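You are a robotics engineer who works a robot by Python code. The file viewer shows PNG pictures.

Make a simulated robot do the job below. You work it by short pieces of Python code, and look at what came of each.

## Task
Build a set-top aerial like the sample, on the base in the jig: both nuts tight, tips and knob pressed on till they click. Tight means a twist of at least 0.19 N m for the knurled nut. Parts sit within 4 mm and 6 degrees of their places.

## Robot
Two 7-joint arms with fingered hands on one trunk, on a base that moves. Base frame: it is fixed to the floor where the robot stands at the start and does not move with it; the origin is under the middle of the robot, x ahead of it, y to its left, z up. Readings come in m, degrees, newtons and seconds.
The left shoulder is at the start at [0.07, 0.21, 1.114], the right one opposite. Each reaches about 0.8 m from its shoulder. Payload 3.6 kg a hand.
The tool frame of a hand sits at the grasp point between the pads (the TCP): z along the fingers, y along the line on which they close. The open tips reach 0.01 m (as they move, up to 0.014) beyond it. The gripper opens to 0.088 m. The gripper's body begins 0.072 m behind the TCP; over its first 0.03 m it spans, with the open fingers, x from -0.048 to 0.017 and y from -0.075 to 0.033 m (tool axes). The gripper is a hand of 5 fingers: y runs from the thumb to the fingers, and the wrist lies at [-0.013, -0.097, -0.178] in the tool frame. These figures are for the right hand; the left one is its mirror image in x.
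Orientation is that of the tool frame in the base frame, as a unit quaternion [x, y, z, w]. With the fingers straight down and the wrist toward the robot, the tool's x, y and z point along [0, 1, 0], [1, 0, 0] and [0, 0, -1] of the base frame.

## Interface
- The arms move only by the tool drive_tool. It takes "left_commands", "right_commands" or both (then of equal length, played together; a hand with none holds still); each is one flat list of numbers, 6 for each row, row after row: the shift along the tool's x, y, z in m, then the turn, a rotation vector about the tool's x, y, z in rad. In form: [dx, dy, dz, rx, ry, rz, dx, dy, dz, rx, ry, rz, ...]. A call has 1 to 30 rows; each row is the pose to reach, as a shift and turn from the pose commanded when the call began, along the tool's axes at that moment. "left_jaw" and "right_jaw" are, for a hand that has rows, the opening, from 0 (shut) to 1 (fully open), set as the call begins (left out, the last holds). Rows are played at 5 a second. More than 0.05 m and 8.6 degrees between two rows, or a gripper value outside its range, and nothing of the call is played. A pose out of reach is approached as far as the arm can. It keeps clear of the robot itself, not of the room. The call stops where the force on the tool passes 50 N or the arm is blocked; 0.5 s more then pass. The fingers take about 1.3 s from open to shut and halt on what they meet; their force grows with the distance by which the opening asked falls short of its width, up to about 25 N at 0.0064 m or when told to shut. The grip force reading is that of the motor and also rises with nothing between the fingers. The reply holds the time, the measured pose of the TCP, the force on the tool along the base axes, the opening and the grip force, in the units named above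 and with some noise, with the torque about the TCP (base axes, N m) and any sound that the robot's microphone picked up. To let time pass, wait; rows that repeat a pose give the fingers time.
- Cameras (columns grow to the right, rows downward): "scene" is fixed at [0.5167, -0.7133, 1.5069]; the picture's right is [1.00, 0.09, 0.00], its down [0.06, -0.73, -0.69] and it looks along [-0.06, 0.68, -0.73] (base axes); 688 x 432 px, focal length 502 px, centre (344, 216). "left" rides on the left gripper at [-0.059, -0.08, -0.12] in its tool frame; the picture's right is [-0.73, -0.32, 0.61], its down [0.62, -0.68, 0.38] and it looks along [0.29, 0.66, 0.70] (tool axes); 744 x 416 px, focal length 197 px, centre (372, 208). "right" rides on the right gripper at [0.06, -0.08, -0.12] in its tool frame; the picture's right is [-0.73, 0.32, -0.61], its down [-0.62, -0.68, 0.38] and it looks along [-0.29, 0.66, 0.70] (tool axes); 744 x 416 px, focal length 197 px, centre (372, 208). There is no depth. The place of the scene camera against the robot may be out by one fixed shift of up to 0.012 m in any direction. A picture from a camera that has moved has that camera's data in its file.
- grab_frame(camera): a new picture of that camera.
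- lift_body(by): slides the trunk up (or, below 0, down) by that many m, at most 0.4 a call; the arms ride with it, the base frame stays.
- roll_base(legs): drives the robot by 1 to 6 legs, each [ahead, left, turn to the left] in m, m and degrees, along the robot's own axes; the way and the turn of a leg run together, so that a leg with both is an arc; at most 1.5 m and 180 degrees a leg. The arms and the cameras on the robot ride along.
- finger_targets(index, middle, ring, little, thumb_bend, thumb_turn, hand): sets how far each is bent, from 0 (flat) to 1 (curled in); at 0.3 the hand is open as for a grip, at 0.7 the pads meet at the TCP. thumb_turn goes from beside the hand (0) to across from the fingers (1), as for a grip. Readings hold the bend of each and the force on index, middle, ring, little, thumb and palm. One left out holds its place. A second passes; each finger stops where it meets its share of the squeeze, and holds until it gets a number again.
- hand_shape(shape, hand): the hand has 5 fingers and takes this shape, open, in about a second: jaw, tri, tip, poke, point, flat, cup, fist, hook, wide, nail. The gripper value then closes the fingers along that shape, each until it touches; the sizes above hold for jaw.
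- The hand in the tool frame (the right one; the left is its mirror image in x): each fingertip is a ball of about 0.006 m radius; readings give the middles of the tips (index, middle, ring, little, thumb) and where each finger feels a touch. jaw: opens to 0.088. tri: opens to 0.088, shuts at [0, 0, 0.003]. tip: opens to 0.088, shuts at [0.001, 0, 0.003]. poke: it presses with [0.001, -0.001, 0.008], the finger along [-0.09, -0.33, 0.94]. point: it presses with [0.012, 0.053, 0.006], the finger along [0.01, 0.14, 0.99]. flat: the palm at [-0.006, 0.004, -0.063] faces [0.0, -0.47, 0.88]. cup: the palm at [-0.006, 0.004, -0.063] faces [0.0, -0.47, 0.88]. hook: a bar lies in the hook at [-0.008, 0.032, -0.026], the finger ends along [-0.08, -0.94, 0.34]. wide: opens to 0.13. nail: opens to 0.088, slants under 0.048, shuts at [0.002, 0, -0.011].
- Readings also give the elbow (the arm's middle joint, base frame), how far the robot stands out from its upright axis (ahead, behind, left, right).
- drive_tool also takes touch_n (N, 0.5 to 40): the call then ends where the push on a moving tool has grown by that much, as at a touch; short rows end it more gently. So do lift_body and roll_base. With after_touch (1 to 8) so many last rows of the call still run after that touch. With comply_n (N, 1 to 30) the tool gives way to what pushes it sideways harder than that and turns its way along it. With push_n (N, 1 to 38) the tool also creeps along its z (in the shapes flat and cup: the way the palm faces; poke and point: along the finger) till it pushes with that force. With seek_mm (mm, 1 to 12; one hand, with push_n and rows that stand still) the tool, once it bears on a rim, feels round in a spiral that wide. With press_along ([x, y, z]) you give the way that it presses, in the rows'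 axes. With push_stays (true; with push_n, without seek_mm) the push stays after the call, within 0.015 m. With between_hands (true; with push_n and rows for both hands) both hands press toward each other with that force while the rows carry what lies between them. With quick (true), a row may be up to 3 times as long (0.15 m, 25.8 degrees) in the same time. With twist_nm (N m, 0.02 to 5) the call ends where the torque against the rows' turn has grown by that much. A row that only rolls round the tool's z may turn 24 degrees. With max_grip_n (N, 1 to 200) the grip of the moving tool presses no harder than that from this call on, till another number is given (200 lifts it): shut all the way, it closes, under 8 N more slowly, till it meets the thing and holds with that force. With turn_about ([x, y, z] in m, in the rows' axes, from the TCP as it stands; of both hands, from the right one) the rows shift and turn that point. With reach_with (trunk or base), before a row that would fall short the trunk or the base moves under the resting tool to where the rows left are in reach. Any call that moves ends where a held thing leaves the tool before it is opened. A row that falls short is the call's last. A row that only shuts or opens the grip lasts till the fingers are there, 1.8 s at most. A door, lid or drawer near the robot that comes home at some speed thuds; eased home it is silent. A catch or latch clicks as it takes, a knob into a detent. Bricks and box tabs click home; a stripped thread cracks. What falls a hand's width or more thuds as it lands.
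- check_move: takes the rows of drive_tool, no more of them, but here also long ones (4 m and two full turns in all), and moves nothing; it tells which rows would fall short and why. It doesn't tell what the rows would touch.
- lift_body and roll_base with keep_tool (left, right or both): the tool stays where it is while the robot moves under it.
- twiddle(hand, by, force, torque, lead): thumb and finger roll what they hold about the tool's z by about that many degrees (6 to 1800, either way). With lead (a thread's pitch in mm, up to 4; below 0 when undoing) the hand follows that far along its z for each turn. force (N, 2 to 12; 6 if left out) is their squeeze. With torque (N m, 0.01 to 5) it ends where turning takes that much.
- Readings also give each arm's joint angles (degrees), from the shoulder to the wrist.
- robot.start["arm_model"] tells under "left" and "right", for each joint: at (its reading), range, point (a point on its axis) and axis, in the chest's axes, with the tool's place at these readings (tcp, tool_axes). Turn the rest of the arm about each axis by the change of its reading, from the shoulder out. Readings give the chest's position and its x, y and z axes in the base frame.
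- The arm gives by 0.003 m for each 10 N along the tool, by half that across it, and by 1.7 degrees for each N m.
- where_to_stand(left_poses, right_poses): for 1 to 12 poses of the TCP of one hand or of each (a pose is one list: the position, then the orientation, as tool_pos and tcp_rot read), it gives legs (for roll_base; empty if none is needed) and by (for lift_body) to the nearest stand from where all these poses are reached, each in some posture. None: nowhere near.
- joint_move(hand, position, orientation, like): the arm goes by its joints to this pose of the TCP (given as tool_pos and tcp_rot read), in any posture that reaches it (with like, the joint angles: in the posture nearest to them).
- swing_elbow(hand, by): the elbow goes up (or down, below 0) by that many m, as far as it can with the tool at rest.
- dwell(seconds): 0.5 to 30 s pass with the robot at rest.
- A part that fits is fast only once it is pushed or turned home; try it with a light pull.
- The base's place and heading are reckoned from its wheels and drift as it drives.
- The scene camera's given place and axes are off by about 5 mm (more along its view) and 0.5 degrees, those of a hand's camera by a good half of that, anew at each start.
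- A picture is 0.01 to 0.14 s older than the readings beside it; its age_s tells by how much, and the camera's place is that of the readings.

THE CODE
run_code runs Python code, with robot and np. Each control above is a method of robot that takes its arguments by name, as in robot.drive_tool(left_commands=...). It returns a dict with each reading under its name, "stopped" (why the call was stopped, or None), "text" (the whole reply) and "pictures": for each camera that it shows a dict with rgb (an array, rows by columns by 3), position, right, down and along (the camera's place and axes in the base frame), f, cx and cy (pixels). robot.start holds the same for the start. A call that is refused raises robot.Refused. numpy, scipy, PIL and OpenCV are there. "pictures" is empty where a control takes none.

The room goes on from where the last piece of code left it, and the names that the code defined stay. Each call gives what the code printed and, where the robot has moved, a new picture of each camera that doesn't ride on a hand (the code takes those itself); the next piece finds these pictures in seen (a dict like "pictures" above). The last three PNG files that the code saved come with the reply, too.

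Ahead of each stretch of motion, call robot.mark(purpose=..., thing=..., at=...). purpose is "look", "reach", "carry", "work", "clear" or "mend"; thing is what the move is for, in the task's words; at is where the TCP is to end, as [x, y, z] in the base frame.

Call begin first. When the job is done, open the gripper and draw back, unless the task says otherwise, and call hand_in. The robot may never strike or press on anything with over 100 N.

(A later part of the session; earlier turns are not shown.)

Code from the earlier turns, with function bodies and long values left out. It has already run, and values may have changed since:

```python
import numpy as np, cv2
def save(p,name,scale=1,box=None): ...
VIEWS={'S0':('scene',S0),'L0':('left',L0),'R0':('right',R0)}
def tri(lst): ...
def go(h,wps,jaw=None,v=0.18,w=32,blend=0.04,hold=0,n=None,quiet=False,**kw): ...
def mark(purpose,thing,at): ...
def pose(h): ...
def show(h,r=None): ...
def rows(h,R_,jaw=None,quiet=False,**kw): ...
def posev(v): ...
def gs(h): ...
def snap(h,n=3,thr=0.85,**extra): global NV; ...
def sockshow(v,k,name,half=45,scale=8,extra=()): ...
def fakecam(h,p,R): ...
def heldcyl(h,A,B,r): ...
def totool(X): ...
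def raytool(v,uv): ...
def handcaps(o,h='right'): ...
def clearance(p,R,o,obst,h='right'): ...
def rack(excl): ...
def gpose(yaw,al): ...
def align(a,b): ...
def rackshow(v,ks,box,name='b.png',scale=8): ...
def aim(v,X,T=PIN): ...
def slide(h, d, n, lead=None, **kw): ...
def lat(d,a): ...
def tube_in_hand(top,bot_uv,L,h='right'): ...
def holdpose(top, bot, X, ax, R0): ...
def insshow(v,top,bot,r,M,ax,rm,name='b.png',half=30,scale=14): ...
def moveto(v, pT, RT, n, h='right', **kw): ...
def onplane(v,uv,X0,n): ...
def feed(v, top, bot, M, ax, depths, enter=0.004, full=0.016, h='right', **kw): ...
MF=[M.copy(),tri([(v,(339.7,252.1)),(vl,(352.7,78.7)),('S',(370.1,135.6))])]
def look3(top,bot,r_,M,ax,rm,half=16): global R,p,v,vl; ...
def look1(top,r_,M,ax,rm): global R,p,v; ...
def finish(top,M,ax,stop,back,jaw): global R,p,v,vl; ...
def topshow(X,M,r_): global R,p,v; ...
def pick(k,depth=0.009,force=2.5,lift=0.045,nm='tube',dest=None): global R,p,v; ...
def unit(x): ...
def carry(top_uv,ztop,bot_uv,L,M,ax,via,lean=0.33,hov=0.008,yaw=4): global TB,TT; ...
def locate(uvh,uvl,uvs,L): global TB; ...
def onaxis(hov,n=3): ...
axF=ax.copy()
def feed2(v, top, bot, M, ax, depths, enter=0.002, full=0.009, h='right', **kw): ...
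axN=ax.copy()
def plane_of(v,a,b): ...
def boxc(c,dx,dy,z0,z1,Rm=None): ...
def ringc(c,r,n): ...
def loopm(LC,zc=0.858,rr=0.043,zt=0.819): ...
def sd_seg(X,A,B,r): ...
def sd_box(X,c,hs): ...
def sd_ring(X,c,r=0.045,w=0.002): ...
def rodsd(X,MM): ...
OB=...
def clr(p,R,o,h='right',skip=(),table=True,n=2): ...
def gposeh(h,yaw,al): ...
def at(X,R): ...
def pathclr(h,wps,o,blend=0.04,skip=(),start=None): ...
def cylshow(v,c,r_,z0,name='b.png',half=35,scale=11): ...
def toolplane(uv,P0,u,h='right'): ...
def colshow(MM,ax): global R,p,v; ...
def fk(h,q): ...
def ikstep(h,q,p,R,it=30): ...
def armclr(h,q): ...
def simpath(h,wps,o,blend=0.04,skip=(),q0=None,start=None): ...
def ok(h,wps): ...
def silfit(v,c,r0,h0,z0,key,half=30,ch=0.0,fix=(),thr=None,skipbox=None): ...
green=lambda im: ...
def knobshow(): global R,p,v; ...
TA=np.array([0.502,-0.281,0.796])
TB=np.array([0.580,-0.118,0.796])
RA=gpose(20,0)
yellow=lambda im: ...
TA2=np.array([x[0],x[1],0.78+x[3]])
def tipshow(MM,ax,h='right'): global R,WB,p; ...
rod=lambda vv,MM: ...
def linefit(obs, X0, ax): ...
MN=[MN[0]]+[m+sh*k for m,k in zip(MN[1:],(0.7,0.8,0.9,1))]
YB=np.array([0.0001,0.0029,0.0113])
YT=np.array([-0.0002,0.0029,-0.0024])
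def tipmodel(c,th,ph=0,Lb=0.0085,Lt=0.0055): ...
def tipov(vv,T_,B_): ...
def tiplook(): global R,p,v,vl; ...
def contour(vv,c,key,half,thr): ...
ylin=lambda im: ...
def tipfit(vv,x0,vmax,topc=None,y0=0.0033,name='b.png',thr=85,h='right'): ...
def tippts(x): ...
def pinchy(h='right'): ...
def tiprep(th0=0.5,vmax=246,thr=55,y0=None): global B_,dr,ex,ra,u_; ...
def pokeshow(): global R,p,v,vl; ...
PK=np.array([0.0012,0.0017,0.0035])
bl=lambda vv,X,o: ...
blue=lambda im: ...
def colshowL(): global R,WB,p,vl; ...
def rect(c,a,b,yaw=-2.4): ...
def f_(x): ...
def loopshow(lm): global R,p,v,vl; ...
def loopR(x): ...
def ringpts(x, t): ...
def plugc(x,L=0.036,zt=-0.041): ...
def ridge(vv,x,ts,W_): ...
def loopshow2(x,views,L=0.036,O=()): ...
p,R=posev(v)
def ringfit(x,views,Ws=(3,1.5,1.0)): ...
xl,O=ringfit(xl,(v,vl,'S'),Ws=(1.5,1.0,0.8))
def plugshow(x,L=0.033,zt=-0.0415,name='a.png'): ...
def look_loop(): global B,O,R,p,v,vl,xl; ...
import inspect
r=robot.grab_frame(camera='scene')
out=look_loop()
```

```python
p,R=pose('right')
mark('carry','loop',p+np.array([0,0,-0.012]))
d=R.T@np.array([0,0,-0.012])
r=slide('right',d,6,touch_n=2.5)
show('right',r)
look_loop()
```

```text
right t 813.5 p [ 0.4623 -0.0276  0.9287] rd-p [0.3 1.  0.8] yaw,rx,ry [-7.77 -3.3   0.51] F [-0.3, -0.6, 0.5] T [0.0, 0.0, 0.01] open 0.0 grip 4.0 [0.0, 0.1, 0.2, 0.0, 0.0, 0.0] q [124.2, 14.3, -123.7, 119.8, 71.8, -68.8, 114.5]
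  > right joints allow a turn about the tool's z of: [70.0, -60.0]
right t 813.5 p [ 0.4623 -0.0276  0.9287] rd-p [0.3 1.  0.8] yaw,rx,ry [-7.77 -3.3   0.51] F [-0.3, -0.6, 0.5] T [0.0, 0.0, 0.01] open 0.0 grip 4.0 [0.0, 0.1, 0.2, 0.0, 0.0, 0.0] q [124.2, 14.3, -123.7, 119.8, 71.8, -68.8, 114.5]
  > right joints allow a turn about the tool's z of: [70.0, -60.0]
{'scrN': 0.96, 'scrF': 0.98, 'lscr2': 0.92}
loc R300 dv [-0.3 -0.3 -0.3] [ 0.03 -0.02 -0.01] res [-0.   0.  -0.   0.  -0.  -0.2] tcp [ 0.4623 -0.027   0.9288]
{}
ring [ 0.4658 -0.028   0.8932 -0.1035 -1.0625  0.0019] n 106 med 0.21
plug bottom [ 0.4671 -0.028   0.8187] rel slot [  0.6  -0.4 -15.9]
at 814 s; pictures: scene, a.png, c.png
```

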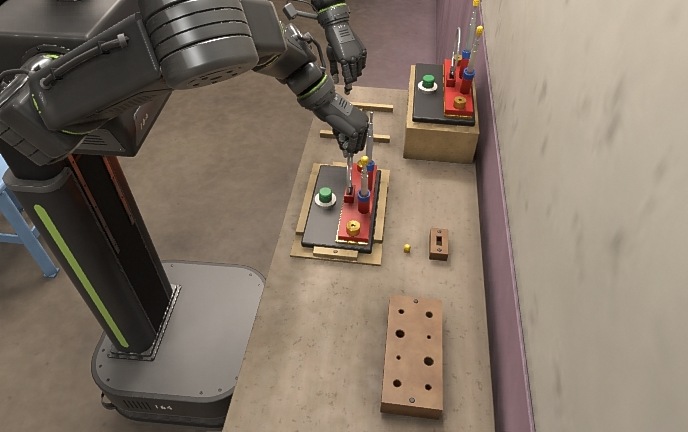

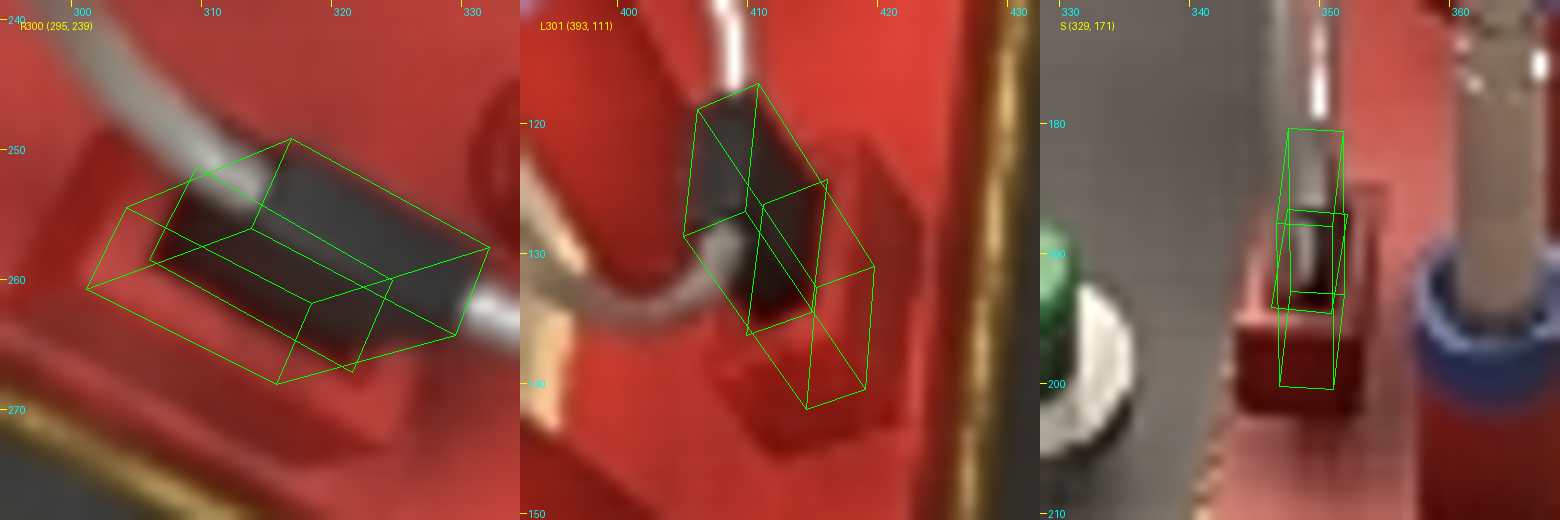

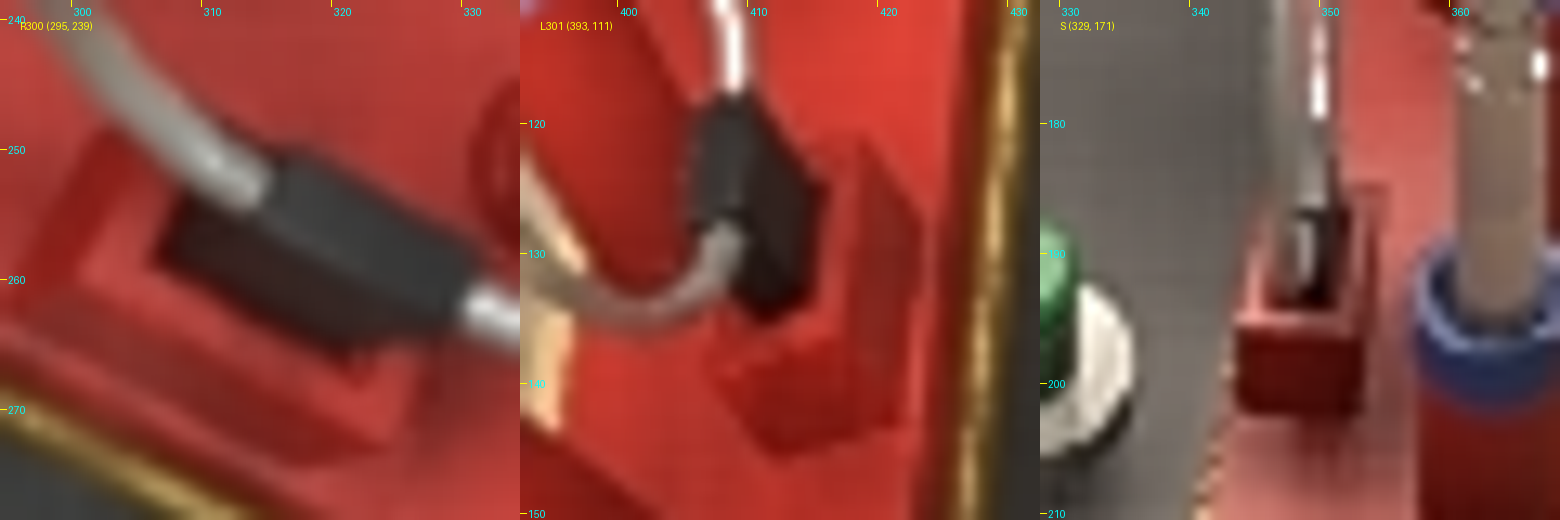

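```python
Xs=np.array([0.63,0.27,0.95])
lst=[]
for k,(c_,vv) in VIEWS.items():
    if k=='_t' or 'rgb' not in vv: continue
    d=Xs-np.array(vv['position']); z=d@np.array(vv['along'])
    if z<=0.02: continue
    u=vv['cx']+vv['f']*(d@np.array(vv['right']))/z; w=vv['cy']+vv['f']*(d@np.array(vv['down']))/z
    H,Wd=vv['rgb'].shape[:2]
    if 10<u<Wd-10 and 10<w<H-10: lst.append((z/vv['f']*1000,k,round(u),round(w),np.round(vv['position'],2)))
lst.sort(key=lambda t:t[0])
for t in lst[:25]: print(t)
from PIL import Image
Image.fromarray(VIEWS['L301'][1]['rgb'].astype(np.uint8)).resize((1488,832),Image.BICUBIC).save('a.png')
```

```text
(np.float64(0.7056497712252162), 'L5', 179, 60, array([0.42, 0.2 , 0.92]))
(np.float64(0.7140008134214543), 'L6', 182, 63, array([0.42, 0.2 , 0.92]))
(np.float64(0.827938688357906), 'L277', 42, 213, array([0.42, 0.06, 1.06]))
(np.float64(0.9590085409252671), 'L4', 270, 126, array([0.42, 0.2 , 0.99]))
(np.float64(1.050191560752415), 'R154', 237, 21, array([0.4 , 0.13, 1.13]))
(np.float64(1.0839831723436708), 'L276', 139, 244, array([0.42, 0.08, 1.12]))
(np.float64(1.0899713777325877), 'R153', 211, 27, array([0.41, 0.12, 1.16]))
(np.float64(1.117678291814947), 'R162', 236, 39, array([0.41, 0.14, 1.15]))
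(np.float64(1.1239493645144896), 'R152', 218, 33, array([0.4 , 0.12, 1.16]))
(np.float64(1.127532994407728), 'L10', 72, 305, array([ 0.39, -0.07,  0.94]))
(np.float64(1.1544076258261313), 'L9', 84, 306, array([ 0.39, -0.07,  0.95]))
(np.float64(1.1705225216065076), 'L283', 222, 315, array([0.34, 0.21, 1.05]))
(np.float64(1.1705743772241994), 'L285', 222, 315, array([0.34, 0.21, 1.05]))
(np.float64(1.1706311642094562), 'L301', 222, 315, array([0.34, 0.22, 1.05]))
(np.float64(1.1707108795119474), 'L297', 222, 315, array([0.34, 0.22, 1.05]))
(np.float64(1.1707108795119474), 'L299', 222, 315, array([0.34, 0.22, 1.05]))
(np.float64(1.1707125571936963), 'L287', 222, 315, array([0.34, 0.21, 1.05]))
(np.float64(1.17079242501271), 'L281', 222, 315, array([0.34, 0.21, 1.05]))
(np.float64(1.1708036095577026), 'L295', 222, 315, array([0.34, 0.22, 1.05]))
(np.float64(1.171162023385867), 'L293', 222, 315, array([0.34, 0.22, 1.05]))
(np.float64(1.1712836807320797), 'L289', 222, 315, array([0.34, 0.22, 1.05]))
(np.float64(1.1712836807320797), 'L290', 222, 315, array([0.34, 0.22, 1.05]))
(np.float64(1.1733292831723436), 'L279', 223, 317, array([0.34, 0.21, 1.05]))
(np.float64(1.1761063548551094), 'R161', 216, 47, array([0.41, 0.13, 1.18]))
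(np.float64(1.1892136248093548), 'L104', 150, 207, array([ 0.41, -0.01,  0.95]))
at 814 s; pictures: a.png
```

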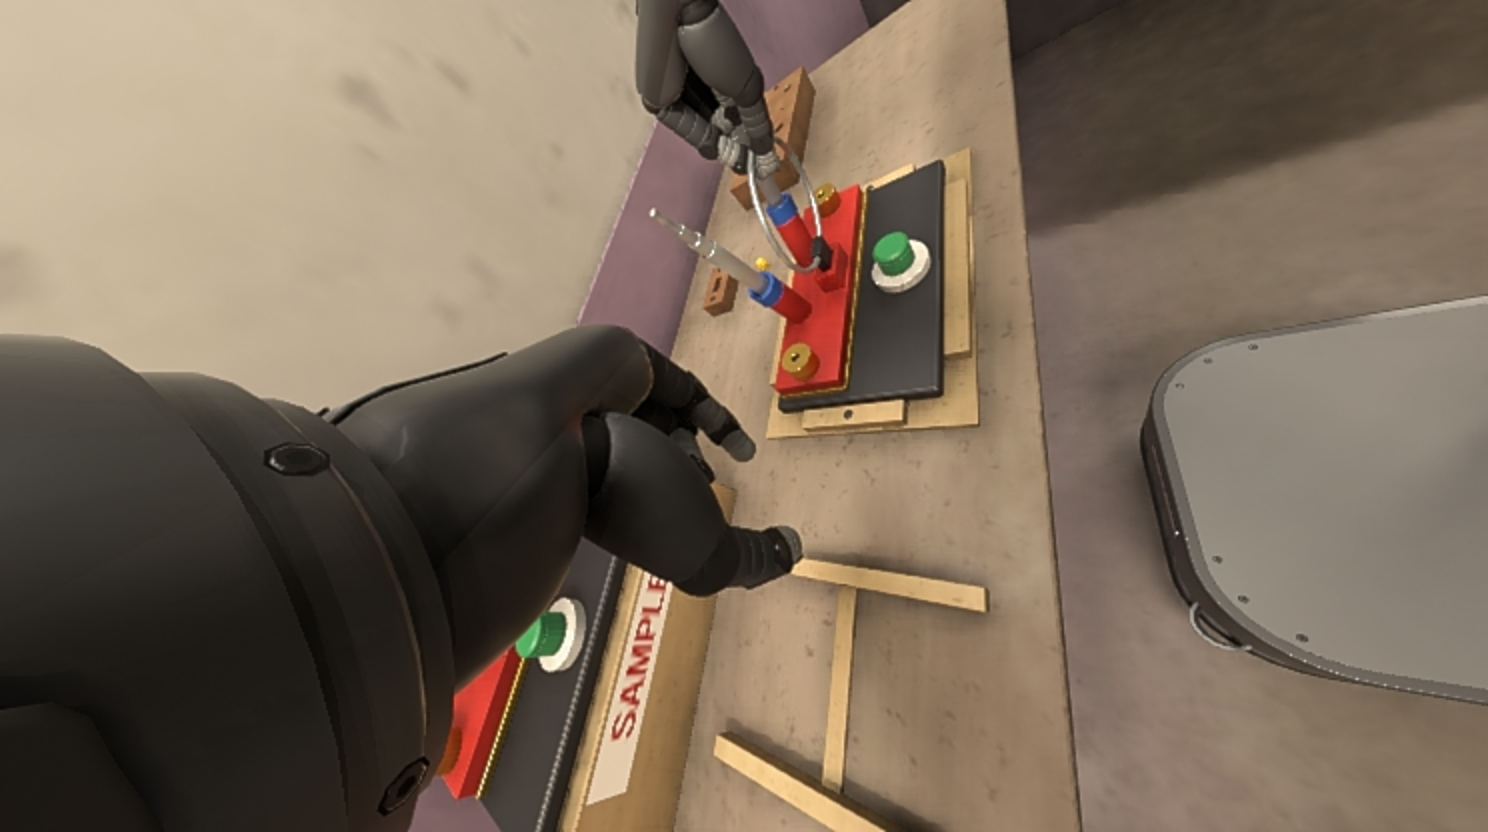

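```python
def crop(k,box,s): 
    im=Image.fromarray(np.clip(VIEWS[k][1]['rgb'],0,255).astype(np.uint8)).crop(box); return im.resize((im.width*s,im.height*s),Image.BICUBIC)
a=crop('L5',(60,0,300,200),4); b=crop('L4',(170,30,370,230),4)
W=Image.new('RGB',(a.width+b.width,800)); W.paste(a,(0,0)); W.paste(b,(a.width,0)); W.save('a.png')
a=crop('L277',(0,120,200,320),4); b=crop('L276',(40,140,240,340),4)
W=Image.new('RGB',(a.width+b.width,800)); W.paste(a,(0,0)); W.paste(b,(a.width,0)); W.save('b.png')
```

```text
at 814 s; pictures: a.png, b.png
```

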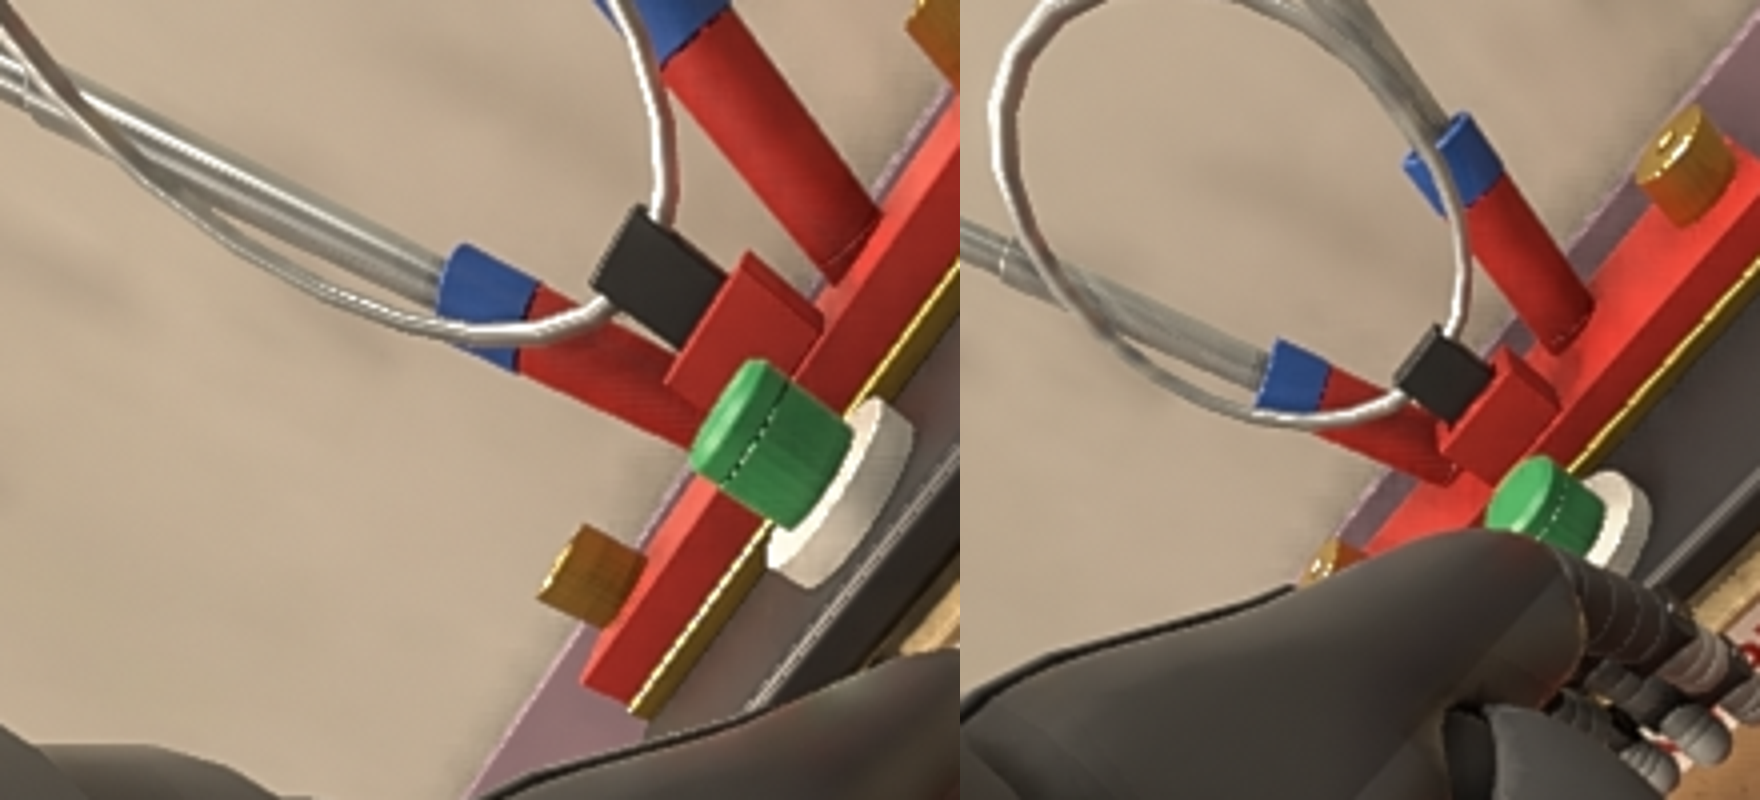

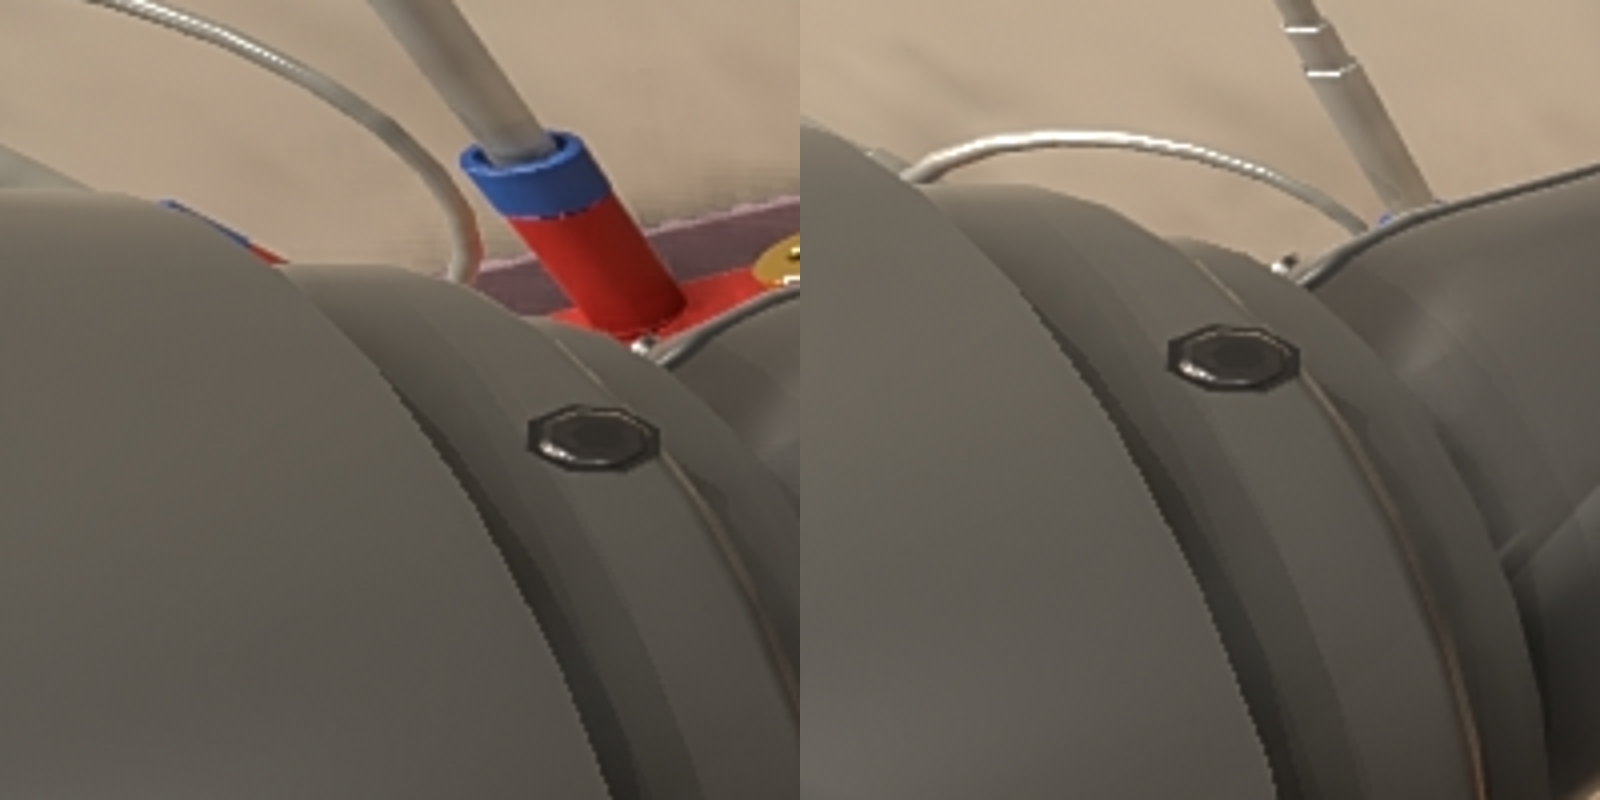

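```python
v5=VIEWS['L5'][1]; v4=VIEWS['L4'][1]
for nm_,a,b in [('plugtop',(220,51.25),(289.25,111.25)),('blocktop',(247,63),(306.25,117)),('blockbot',(265.5,80),(319.25,130)),('plugtop2',(60+590/4,282/4),(170+(1396-960)/4,30+380/4)),('blocktop2',(60+665/4,383/4),(170+(1442-960)/4,30+450/4))]:
    print(nm_,tri([(v5,a),(v4,b)]))
for k,val in OB.items(): print(k,val if not callable(val) else 'fn')
print(TB,MF,axF,MN,axN,PK,YB,YT)
import dis
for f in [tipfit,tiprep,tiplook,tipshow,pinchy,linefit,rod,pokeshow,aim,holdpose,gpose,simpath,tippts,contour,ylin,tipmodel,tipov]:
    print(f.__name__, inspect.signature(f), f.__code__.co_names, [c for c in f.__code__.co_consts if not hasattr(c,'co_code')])
```

```text
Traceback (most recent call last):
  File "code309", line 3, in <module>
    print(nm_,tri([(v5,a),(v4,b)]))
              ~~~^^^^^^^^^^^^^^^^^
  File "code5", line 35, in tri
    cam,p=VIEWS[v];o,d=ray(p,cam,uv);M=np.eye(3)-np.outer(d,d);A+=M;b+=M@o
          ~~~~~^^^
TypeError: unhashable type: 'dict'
at 814 s; pictures: none, as the robot has not moved
```

```python
for nm_,a,b in [('plugtop',(220,51.25),(289.25,111.25)),('blocktop',(247,63),(306.25,117)),('blockbot',(265.5,80),(319.25,130)),('plugtop2',(60+590/4,282/4),(170+(1396-960)/4,30+380/4)),('blocktop2',(60+665/4,383/4),(170+(1442-960)/4,30+450/4))]:
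    print(nm_,tri([('L5',a),('L4',b)]))
for k,val in OB.items(): print(k,val if not callable(val) else 'fn')
print(TB,MF,axF,MN,axN,PK,YB,YT)
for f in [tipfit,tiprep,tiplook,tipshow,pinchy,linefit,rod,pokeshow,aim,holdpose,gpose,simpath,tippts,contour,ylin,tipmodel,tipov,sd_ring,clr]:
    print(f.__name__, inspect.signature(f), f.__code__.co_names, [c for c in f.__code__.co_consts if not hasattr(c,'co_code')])
```

```text
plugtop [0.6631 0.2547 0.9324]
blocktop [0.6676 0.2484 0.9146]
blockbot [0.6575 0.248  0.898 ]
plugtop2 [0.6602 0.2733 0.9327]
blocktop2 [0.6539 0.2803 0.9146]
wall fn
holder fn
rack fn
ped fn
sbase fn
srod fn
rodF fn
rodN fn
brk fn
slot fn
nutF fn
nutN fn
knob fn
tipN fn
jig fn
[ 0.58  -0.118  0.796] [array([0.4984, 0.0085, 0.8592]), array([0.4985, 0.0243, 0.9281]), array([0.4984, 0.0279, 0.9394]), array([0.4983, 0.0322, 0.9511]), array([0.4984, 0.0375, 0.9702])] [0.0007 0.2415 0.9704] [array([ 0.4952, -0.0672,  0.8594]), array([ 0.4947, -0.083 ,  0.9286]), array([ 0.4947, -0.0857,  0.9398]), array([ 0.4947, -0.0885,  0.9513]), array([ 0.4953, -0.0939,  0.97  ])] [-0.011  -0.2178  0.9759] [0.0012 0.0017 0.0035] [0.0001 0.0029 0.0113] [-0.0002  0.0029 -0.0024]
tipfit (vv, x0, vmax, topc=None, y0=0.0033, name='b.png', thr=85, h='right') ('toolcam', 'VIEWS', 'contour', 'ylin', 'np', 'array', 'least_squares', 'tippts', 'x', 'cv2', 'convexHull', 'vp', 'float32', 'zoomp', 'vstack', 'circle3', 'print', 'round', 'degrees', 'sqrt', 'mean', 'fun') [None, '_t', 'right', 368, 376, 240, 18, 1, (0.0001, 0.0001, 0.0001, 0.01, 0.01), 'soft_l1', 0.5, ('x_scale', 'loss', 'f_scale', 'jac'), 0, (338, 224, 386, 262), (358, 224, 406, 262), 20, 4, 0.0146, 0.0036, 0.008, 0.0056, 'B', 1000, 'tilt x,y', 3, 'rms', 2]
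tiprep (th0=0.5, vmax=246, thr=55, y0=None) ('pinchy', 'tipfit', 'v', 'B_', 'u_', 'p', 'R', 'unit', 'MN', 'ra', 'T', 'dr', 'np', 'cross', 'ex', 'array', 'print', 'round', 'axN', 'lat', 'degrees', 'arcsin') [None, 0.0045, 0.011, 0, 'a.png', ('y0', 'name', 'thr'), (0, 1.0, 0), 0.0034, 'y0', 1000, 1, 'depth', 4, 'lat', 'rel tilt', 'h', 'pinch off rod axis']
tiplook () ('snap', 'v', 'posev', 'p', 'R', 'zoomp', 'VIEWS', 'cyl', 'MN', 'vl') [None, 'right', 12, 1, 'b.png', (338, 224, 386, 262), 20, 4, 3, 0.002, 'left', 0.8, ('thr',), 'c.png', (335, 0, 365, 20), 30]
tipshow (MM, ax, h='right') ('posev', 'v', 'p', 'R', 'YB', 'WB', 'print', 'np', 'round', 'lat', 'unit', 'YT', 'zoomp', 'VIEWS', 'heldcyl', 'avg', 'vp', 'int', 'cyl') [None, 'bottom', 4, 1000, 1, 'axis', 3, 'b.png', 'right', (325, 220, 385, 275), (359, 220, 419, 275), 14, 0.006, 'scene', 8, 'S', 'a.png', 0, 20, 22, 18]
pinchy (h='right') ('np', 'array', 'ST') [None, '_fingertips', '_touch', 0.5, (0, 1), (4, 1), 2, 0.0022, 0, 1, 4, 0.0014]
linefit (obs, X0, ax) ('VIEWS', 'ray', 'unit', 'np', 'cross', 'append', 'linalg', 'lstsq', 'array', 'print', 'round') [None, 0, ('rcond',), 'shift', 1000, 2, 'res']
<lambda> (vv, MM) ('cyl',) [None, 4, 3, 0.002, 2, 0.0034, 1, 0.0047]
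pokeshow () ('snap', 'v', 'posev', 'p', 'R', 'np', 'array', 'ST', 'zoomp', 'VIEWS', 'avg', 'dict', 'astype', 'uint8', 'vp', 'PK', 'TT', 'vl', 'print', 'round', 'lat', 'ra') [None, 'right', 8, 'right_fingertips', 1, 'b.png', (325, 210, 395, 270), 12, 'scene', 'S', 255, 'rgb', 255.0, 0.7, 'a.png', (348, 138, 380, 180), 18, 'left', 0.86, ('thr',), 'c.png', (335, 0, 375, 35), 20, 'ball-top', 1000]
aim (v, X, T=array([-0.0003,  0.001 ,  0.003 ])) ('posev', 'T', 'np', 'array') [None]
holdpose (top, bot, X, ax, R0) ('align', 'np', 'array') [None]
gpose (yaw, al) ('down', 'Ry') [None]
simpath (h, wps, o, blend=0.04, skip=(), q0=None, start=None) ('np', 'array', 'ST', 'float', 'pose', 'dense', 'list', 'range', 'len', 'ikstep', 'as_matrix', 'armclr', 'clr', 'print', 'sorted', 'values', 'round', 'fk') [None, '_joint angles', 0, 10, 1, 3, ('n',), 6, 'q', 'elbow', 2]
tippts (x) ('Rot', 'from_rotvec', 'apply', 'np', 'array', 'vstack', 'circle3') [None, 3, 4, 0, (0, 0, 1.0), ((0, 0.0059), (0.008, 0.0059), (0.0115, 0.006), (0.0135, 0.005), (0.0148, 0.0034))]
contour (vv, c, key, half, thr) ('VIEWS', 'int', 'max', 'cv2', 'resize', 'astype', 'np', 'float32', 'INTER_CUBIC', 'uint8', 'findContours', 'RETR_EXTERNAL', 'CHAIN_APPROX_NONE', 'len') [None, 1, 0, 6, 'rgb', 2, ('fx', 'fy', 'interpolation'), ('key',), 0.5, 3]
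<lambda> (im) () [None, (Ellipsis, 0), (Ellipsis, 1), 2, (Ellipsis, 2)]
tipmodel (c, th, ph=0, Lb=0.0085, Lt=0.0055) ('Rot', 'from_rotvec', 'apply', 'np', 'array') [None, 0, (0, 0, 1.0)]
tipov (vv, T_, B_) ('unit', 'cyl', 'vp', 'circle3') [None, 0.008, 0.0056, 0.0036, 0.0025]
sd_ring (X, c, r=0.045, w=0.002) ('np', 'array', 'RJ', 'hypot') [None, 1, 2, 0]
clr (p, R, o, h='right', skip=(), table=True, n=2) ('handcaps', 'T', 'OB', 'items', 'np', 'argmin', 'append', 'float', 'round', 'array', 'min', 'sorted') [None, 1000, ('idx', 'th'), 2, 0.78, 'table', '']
at 814 s; pictures: none, as the robot has not moved
```

```python
RC=np.array([0.466,-0.028,0.8932])
OB['ring']=lambda X: sd_ring(X,RC,0.045,0.0025)
print([j['range'] for j in robot.start['arm_model']['right']['joints']] if 'joints' in robot.start['arm_model']['right'] else robot.start['arm_model']['right'])
p,R=pose('right')
print('RA',np.round(RA,3), 'TA',TA,TA2)
TBp=np.array([0.580,-0.118,0.787])
for yw,al in [(30,-10),(45,-10),(45,-5),(60,-10),(60,-5),(20,-10),(0,-10),(-15,-10)]:
    Rg=gpose(yw,al)
    pg=TBp-Rg@np.array([-0.0003,0.002,0.003])
    print(yw,al, clr(pg,Rg,0.026)[:4])
```

```text
{'at': [30.75, 133.51, -30.54, 136.14, 104.09, -35.64, 28.79], 'range': [[-66.0, 170.0], [-23.0, 147.0], [-147.0, 147.0], [2.0, 144.0], [-164.0, 164.0], [-81.0, 81.0], [-172.0, 172.0]], 'point': [[0.0677, -0.1409, 0.0005], [0.0677, -0.2088, 0.0006], [0.0352, -0.2755, 0.055], [-0.0136, -0.4412, 0.1858], [0.0824, -0.4371, 0.1688], [0.2602, -0.3816, 0.1016], [0.2935, -0.3817, 0.0577]], 'axis': [[0.0, -1.0, 0.0013], [-0.8584, -0.0007, -0.513], [-0.3532, -0.7244, 0.592], [0.1157, 0.5941, 0.796], [0.898, 0.28, -0.3395], [0.3837, -0.876, 0.2922], [0.6042, -0.0012, -0.7968]], 'slides': [False, False, False, False, False, False, False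], 'tcp': [0.3577, -0.3693, -0.076], 'tool_axes': [[0.0001, 1.0, -0.0014], [1.0, -0.0001, 0.003], [0.003, -0.0014, -1.0]]}
RA [[-0.342  0.94   0.   ]
 [ 0.94   0.342  0.   ]
 [ 0.     0.    -1.   ]] TA [ 0.502 -0.281  0.796] [ 0.5024 -0.2807  0.7924]
30 -10 [(8.0, 'rodN', 'cam'), (11.0, 'holder', 'ring')]
45 -10 [(10.0, 'holder', 'ring'), (23.0, 'table', '')]
45 -5 [(13.0, 'holder', 'ring'), (24.0, 'jig', 'th')]
60 -10 [(10.0, 'holder', 'ring'), (23.0, 'table', '')]
60 -5 [(13.0, 'holder', 'ring'), (24.0, 'table', '')]
20 -10 [(-7.0, 'rodN', 'cam'), (6.0, 'tipN', 'cam')]
0 -10 [(-34.0, 'rodN', 'cam'), (-4.0, 'ring', 'cam')]
-15 -10 [(-10.0, 'rodN', 'cam'), (4.0, 'ring', 'cam')]
at 814 s; pictures: none, as the robot has not moved
```

```python
PIN=np.array([-0.0003,0.002,0.003])
for yw,al in [(45,-8),(55,-8),(65,-8)]:
    Rg=gpose(yw,al); pg=TBp-Rg@PIN
    wps=[(p+[0,0,0.035],R),(p+[0.01,0,0.085],gpose(5,0)),(np.array([0.57,-0.075,1.01]),gpose(yw-5,al)),(np.array([0.582,-0.115,0.93]),Rg),(pg+[0,0,0.03],Rg),(pg,Rg)]
    print(yw,al); simpath('right',wps,0.026,blend=0.03)
```

```text
45 -8
[(4.0, 'ring', 'mid', 0), (5.0, 'ring', 'idx', 60), (11.0, 'holder', 'ring', 1200), (14.0, 'tipN', 'cam', 940), (19.0, 'rodN', 'cam', 950), (22.0, 'holder', 'idx', 1120)]
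q [  87.   39. -113.   82.  106.  -29.   -9.] elbow [ 0.325 -0.377  1.085]
55 -8
[(4.0, 'ring', 'mid', 0), (5.0, 'ring', 'idx', 60), (11.0, 'holder', 'ring', 1200), (23.0, 'tipN', 'lit', 0), (24.0, 'table', '', 1200), (25.0, 'rodN', 'lit', 0)]
q [  83.   38. -106.   77.  115.  -37.  -29.] elbow [ 0.327 -0.372  1.07 ]
65 -8
[(4.0, 'ring', 'mid', 0), (5.0, 'ring', 'idx', 60), (11.0, 'holder', 'ring', 1200), (23.0, 'tipN', 'lit', 0), (24.0, 'table', '', 1200), (25.0, 'rodN', 'lit', 0)]
q [  81.   35. -102.   70.  122.  -45.  -45.] elbow [ 0.332 -0.361  1.059]
at 814 s; pictures: none, as the robot has not moved
```

```python
import dis,io
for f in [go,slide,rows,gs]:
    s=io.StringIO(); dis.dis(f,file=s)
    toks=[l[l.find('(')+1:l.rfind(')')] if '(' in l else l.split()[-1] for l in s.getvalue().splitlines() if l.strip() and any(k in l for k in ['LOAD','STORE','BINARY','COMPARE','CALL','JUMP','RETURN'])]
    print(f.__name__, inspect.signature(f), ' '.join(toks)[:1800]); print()
```

```text
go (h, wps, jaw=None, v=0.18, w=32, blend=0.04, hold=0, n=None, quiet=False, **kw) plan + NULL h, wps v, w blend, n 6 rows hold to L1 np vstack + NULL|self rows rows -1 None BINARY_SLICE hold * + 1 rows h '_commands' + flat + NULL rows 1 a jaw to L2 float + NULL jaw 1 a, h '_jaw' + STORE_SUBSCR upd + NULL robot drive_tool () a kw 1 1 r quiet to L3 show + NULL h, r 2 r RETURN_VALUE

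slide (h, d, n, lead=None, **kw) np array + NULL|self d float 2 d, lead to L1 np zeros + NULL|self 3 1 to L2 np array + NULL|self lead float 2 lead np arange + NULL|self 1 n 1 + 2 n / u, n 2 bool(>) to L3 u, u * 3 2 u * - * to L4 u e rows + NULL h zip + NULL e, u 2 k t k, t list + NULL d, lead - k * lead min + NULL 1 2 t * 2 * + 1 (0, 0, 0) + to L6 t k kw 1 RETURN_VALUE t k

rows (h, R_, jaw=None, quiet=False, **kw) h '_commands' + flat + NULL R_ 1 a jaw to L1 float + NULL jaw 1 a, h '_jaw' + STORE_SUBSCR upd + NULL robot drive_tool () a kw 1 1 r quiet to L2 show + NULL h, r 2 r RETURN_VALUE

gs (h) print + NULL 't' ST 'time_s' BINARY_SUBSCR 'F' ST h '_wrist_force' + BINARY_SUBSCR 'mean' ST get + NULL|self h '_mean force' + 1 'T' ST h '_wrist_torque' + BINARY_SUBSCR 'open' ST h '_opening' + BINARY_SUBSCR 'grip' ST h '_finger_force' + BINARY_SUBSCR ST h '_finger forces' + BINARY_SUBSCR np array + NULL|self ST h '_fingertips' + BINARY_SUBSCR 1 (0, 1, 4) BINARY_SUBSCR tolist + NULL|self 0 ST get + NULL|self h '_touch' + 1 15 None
at 814 s; pictures: none, as the robot has not moved
```

```python
Rg=gpose(55,-8); pg=TBp-Rg@PIN
mark('clear','loop',p+np.array([0,0,0.035]))
rows('right',[[0,0,0,0,0,0]],jaw=0.3)
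p,R=pose('right')
r=go('right',[(p+[0,0,0.035],R)],v=0.08,touch_n=None) if False else None
mark('reach','second tip',pg+np.array([0,0,0.022]))
wps=[(p+[0,0,0.04],R),(p+[0.01,0,0.085],gpose(5,0)),(np.array([0.57,-0.075,1.01]),gpose(50,-8)),(np.array([0.582,-0.115,0.93]),Rg),(pg+[0,0,0.022],Rg)]
r=go('right',wps,v=0.15,blend=0.03)
v=snap('right',8)
save(VIEWS[v][1],'a.png',2)
```

```text
right t 814.6 p [ 0.4623 -0.0276  0.9288] rd-p [0.3 1.  0.6] yaw,rx,ry [-7.79 -3.28  0.51] F [0.2, -0.3, -0.7] T [0.0, -0.03, 0.02] open 0.0248 grip 0.1 [0.0, 0.0, 0.1, 0.0, 0.0, 0.0] q [124.2, 14.3, -123.7, 119.8, 71.8, -68.8, 114.6]
  > right joints allow a turn about the tool's z of: [70.0, -60.0]
right t 818.9 p [ 0.58   -0.119   0.8129] rd-p [0.2 0.2 0.3] yaw,rx,ry [55.09  4.83  6.48] F [-1.1, -0.2, 0.6] T [-0.02, 0.03, 0.01] open 0.0254 grip 0.0 [0.0, 0.0, 0.0, 0.1, 0.0, 0.1] q [85.9, 38.8, -106.0, 79.7, 114.1, -37.9, -25.6]
  > right joints allow a turn about the tool's z of: [10.0, -50.0]
{'scrN': 0.91}
loc R302 dv [-0.3  0.9 -0.9] [-0.02 -0.02 -0.02] res [-0.   0.1] tcp [ 0.5794 -0.1201  0.8129]
at 819 s; pictures: scene, a.png
```

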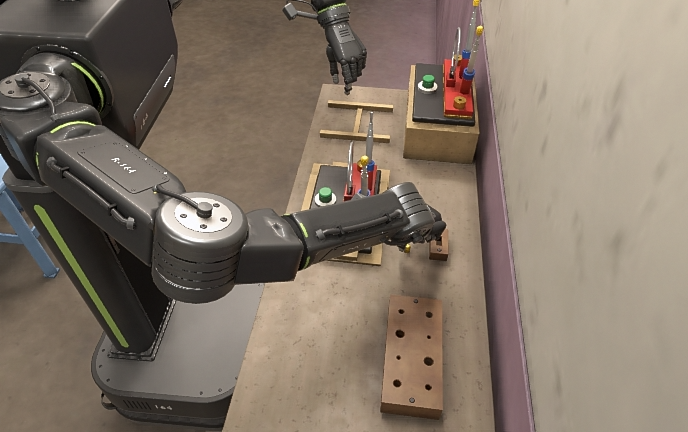

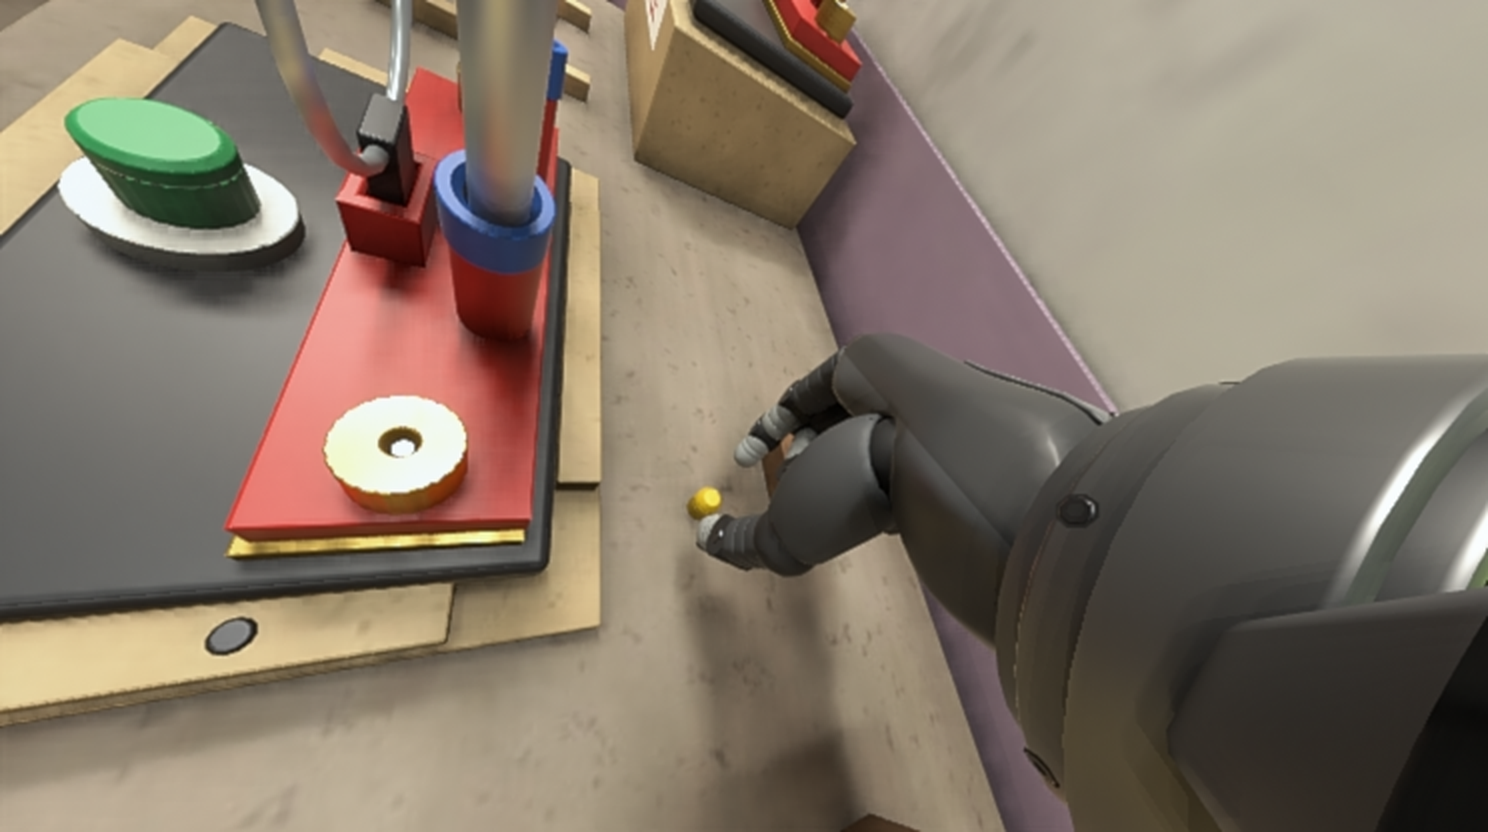

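```python
s=io.StringIO(); dis.dis(silfit,file=s)
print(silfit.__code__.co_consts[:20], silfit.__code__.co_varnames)
out=silfit(v,(0.580,-0.118),0.006,0.0147,0.780,yellow,half=20,ch=0.002)
print(out)
print(posev(v))
```

```text
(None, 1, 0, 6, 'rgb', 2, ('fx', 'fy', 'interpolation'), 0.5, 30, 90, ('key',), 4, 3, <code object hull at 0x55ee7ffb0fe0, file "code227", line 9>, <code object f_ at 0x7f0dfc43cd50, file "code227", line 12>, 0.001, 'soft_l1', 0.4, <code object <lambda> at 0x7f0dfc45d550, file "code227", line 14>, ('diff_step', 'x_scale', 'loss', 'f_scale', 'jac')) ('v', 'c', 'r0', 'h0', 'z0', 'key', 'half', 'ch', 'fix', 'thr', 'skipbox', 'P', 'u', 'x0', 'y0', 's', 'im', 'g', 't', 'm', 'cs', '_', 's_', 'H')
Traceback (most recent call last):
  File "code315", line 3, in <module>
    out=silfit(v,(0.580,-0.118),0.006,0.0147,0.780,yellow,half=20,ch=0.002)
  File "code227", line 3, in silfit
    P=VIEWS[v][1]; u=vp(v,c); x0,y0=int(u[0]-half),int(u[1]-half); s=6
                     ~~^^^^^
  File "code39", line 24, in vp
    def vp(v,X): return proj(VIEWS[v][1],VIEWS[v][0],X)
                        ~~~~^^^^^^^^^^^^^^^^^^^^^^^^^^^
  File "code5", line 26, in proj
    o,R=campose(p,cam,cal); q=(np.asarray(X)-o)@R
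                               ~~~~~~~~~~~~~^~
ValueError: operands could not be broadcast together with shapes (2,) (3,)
at 819 s; pictures: none, as the robot has not moved
```

```python
out=silfit(v,np.array([0.580,-0.118,0.787]),0.006,0.0147,0.780,yellow,half=20,ch=0.002)
print(out)
print(posev(v))
```

```text
[ 0.579  -0.1176  0.0056  0.0144] rms 0.33
[ 0.579  -0.1176  0.0056  0.0144]
(array([ 0.5794, -0.1201,  0.8129]), array([[-0.8094,  0.5763, -0.1127],
       [ 0.5702,  0.8172,  0.0838],
       [ 0.1404,  0.0036, -0.9901]]))
at 819 s; pictures: b.png
```

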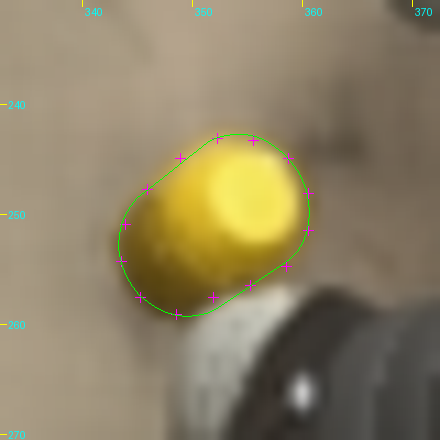

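```python
TB2=np.array([0.5790,-0.1176,0.7872])
p,R=posev(v)
gs('right'); print(pinchy())
d=R.T@(TB2-p)-np.array([-0.0003,0.002,0.003])
print(d, R@d)
dl=R.T@((R@d)*[1,1,0])
mark('reach','second tip',p+R@d)
r=slide('right',d,6,lead=dl,touch_n=2.5)
v=snap('right',8)
p,R=posev(v)
gs('right')
out=silfit(v,np.array([0.579,-0.1176,0.787]),0.0056,0.0144,0.780,yellow,half=25,ch=0.002)
print(R.T@(np.r_[out[:2],0.7872]-p))
```

```text
t 818.9 F [-1.1, -0.2, 0.6] mean [0.01, 0.05, -0.04] T [-0.02, 0.03, 0.01] open 0.0254 grip 0.0 [0.0, 0.0, 0.0, 0.1, 0.0, 0.1] [[-0.0001, 0.0188, 0.0033], [-0.0069, -0.0028, -0.0406], [-0.0001, -0.0202, 0.0028]] [[0.0023, 0.0, 0.0061], None, None, None, None]
Traceback (most recent call last):
  File "code317", line 3, in <module>
    gs('right'); print(pinchy())
                       ~~~~~~^^
  File "code263", line 3, in pinchy
    return 0.5*((T_[0,1]+T_[4,1])/2+0.0022+(t_[0][1]+t_[4][1])/2+0.0014)
                                                     ~~~~~^^^
TypeError: 'NoneType' object is not subscriptable
at 819 s; pictures: none, as the robot has not moved
```

```python
p,R=posev(v)
d=R.T@(TB2-p)-np.array([-0.0004,0.0017,0.003])
print(d, R@d)
dl=R.T@((R@d)*[1,1,0])
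mark('reach','second tip',p+R@d)
r=slide('right',d,6,lead=dl,touch_n=2.5)
v=snap('right',8)
p,R=posev(v)
gs('right')
out=silfit(v,np.array([0.579,-0.1176,0.787]),0.0056,0.0144,0.780,yellow,half=25,ch=0.002)
print(R.T@(np.r_[out[:2],0.7872]-p))
```

```text
[-0.0015  0.0001  0.0227] [-0.0013  0.0011 -0.0227]
right t 821.0 p [ 0.5786 -0.1189  0.7888] rd-p [ 0.1 -0.4  2.6] yaw,rx,ry [55.13  4.89  6.45] F [0.0, 0.1, 0.1] T [-0.03, 0.0, 0.03] open 0.0254 grip 0.0 [0.0, 0.1, 0.1, 0.0, 0.1, 0.0] q [82.9, 38.1, -105.6, 78.2, 113.5, -36.3, -27.0]
  > right joints allow a turn about the tool's z of: [10.0, -50.0]
{}
t 821.0 F [0.0, 0.1, 0.1] mean [0.01, 0.05, -0.04] T [-0.03, 0.0, 0.03] open 0.0254 grip 0.0 [0.0, 0.1, 0.1, 0.0, 0.1, 0.0] [[-0.0001, 0.0188, 0.0033], [-0.0069, -0.0028, -0.0406], [-0.0001, -0.0202, 0.0028]] [[0.0023, 0.0, 0.0061], None, None, None, None]
[ 0.579  -0.117   0.0058  0.0157] rms 0.35
[0.0006 0.0018 0.0017]
at 821 s; pictures: scene, b.png
```

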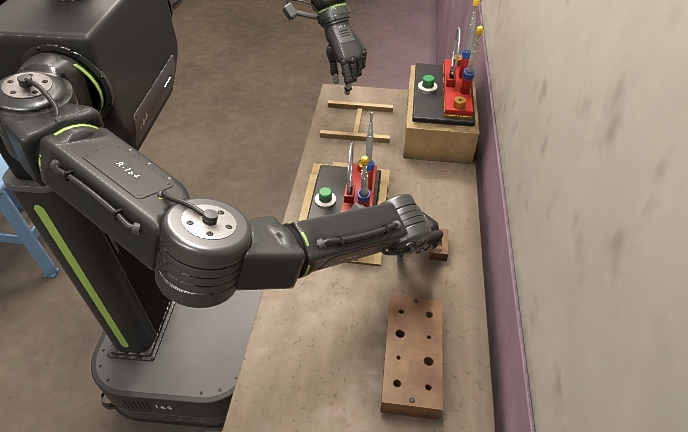

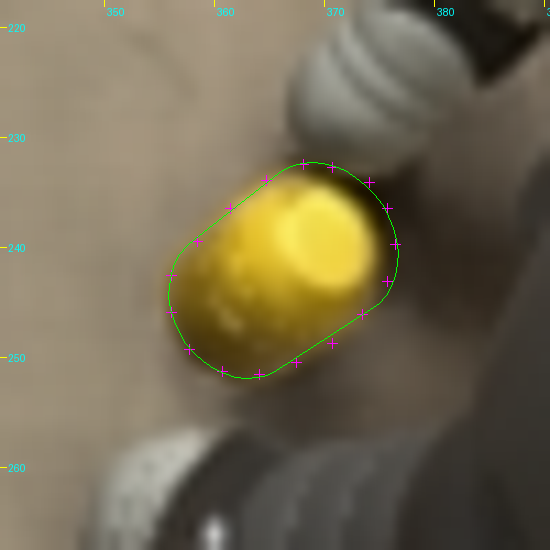

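```python
v=snap('right',8,thr=0.7)
p,R=posev(v)
print(p)
out=silfit(v,np.array([0.579,-0.1176,0.787]),0.0056,0.0144,0.780,yellow,half=25,ch=0.002,fix=(2,3))
print(R.T@(np.r_[out[:2],0.7872]-p))
save(VIEWS[v][1],'a.png',2)
```

```text
{}
[ 0.5786 -0.1189  0.7888]
[ 0.5789 -0.117   0.0058  0.0158] rms 0.36
[0.0006 0.0017 0.0017]
at 821 s; pictures: b.png, a.png
```

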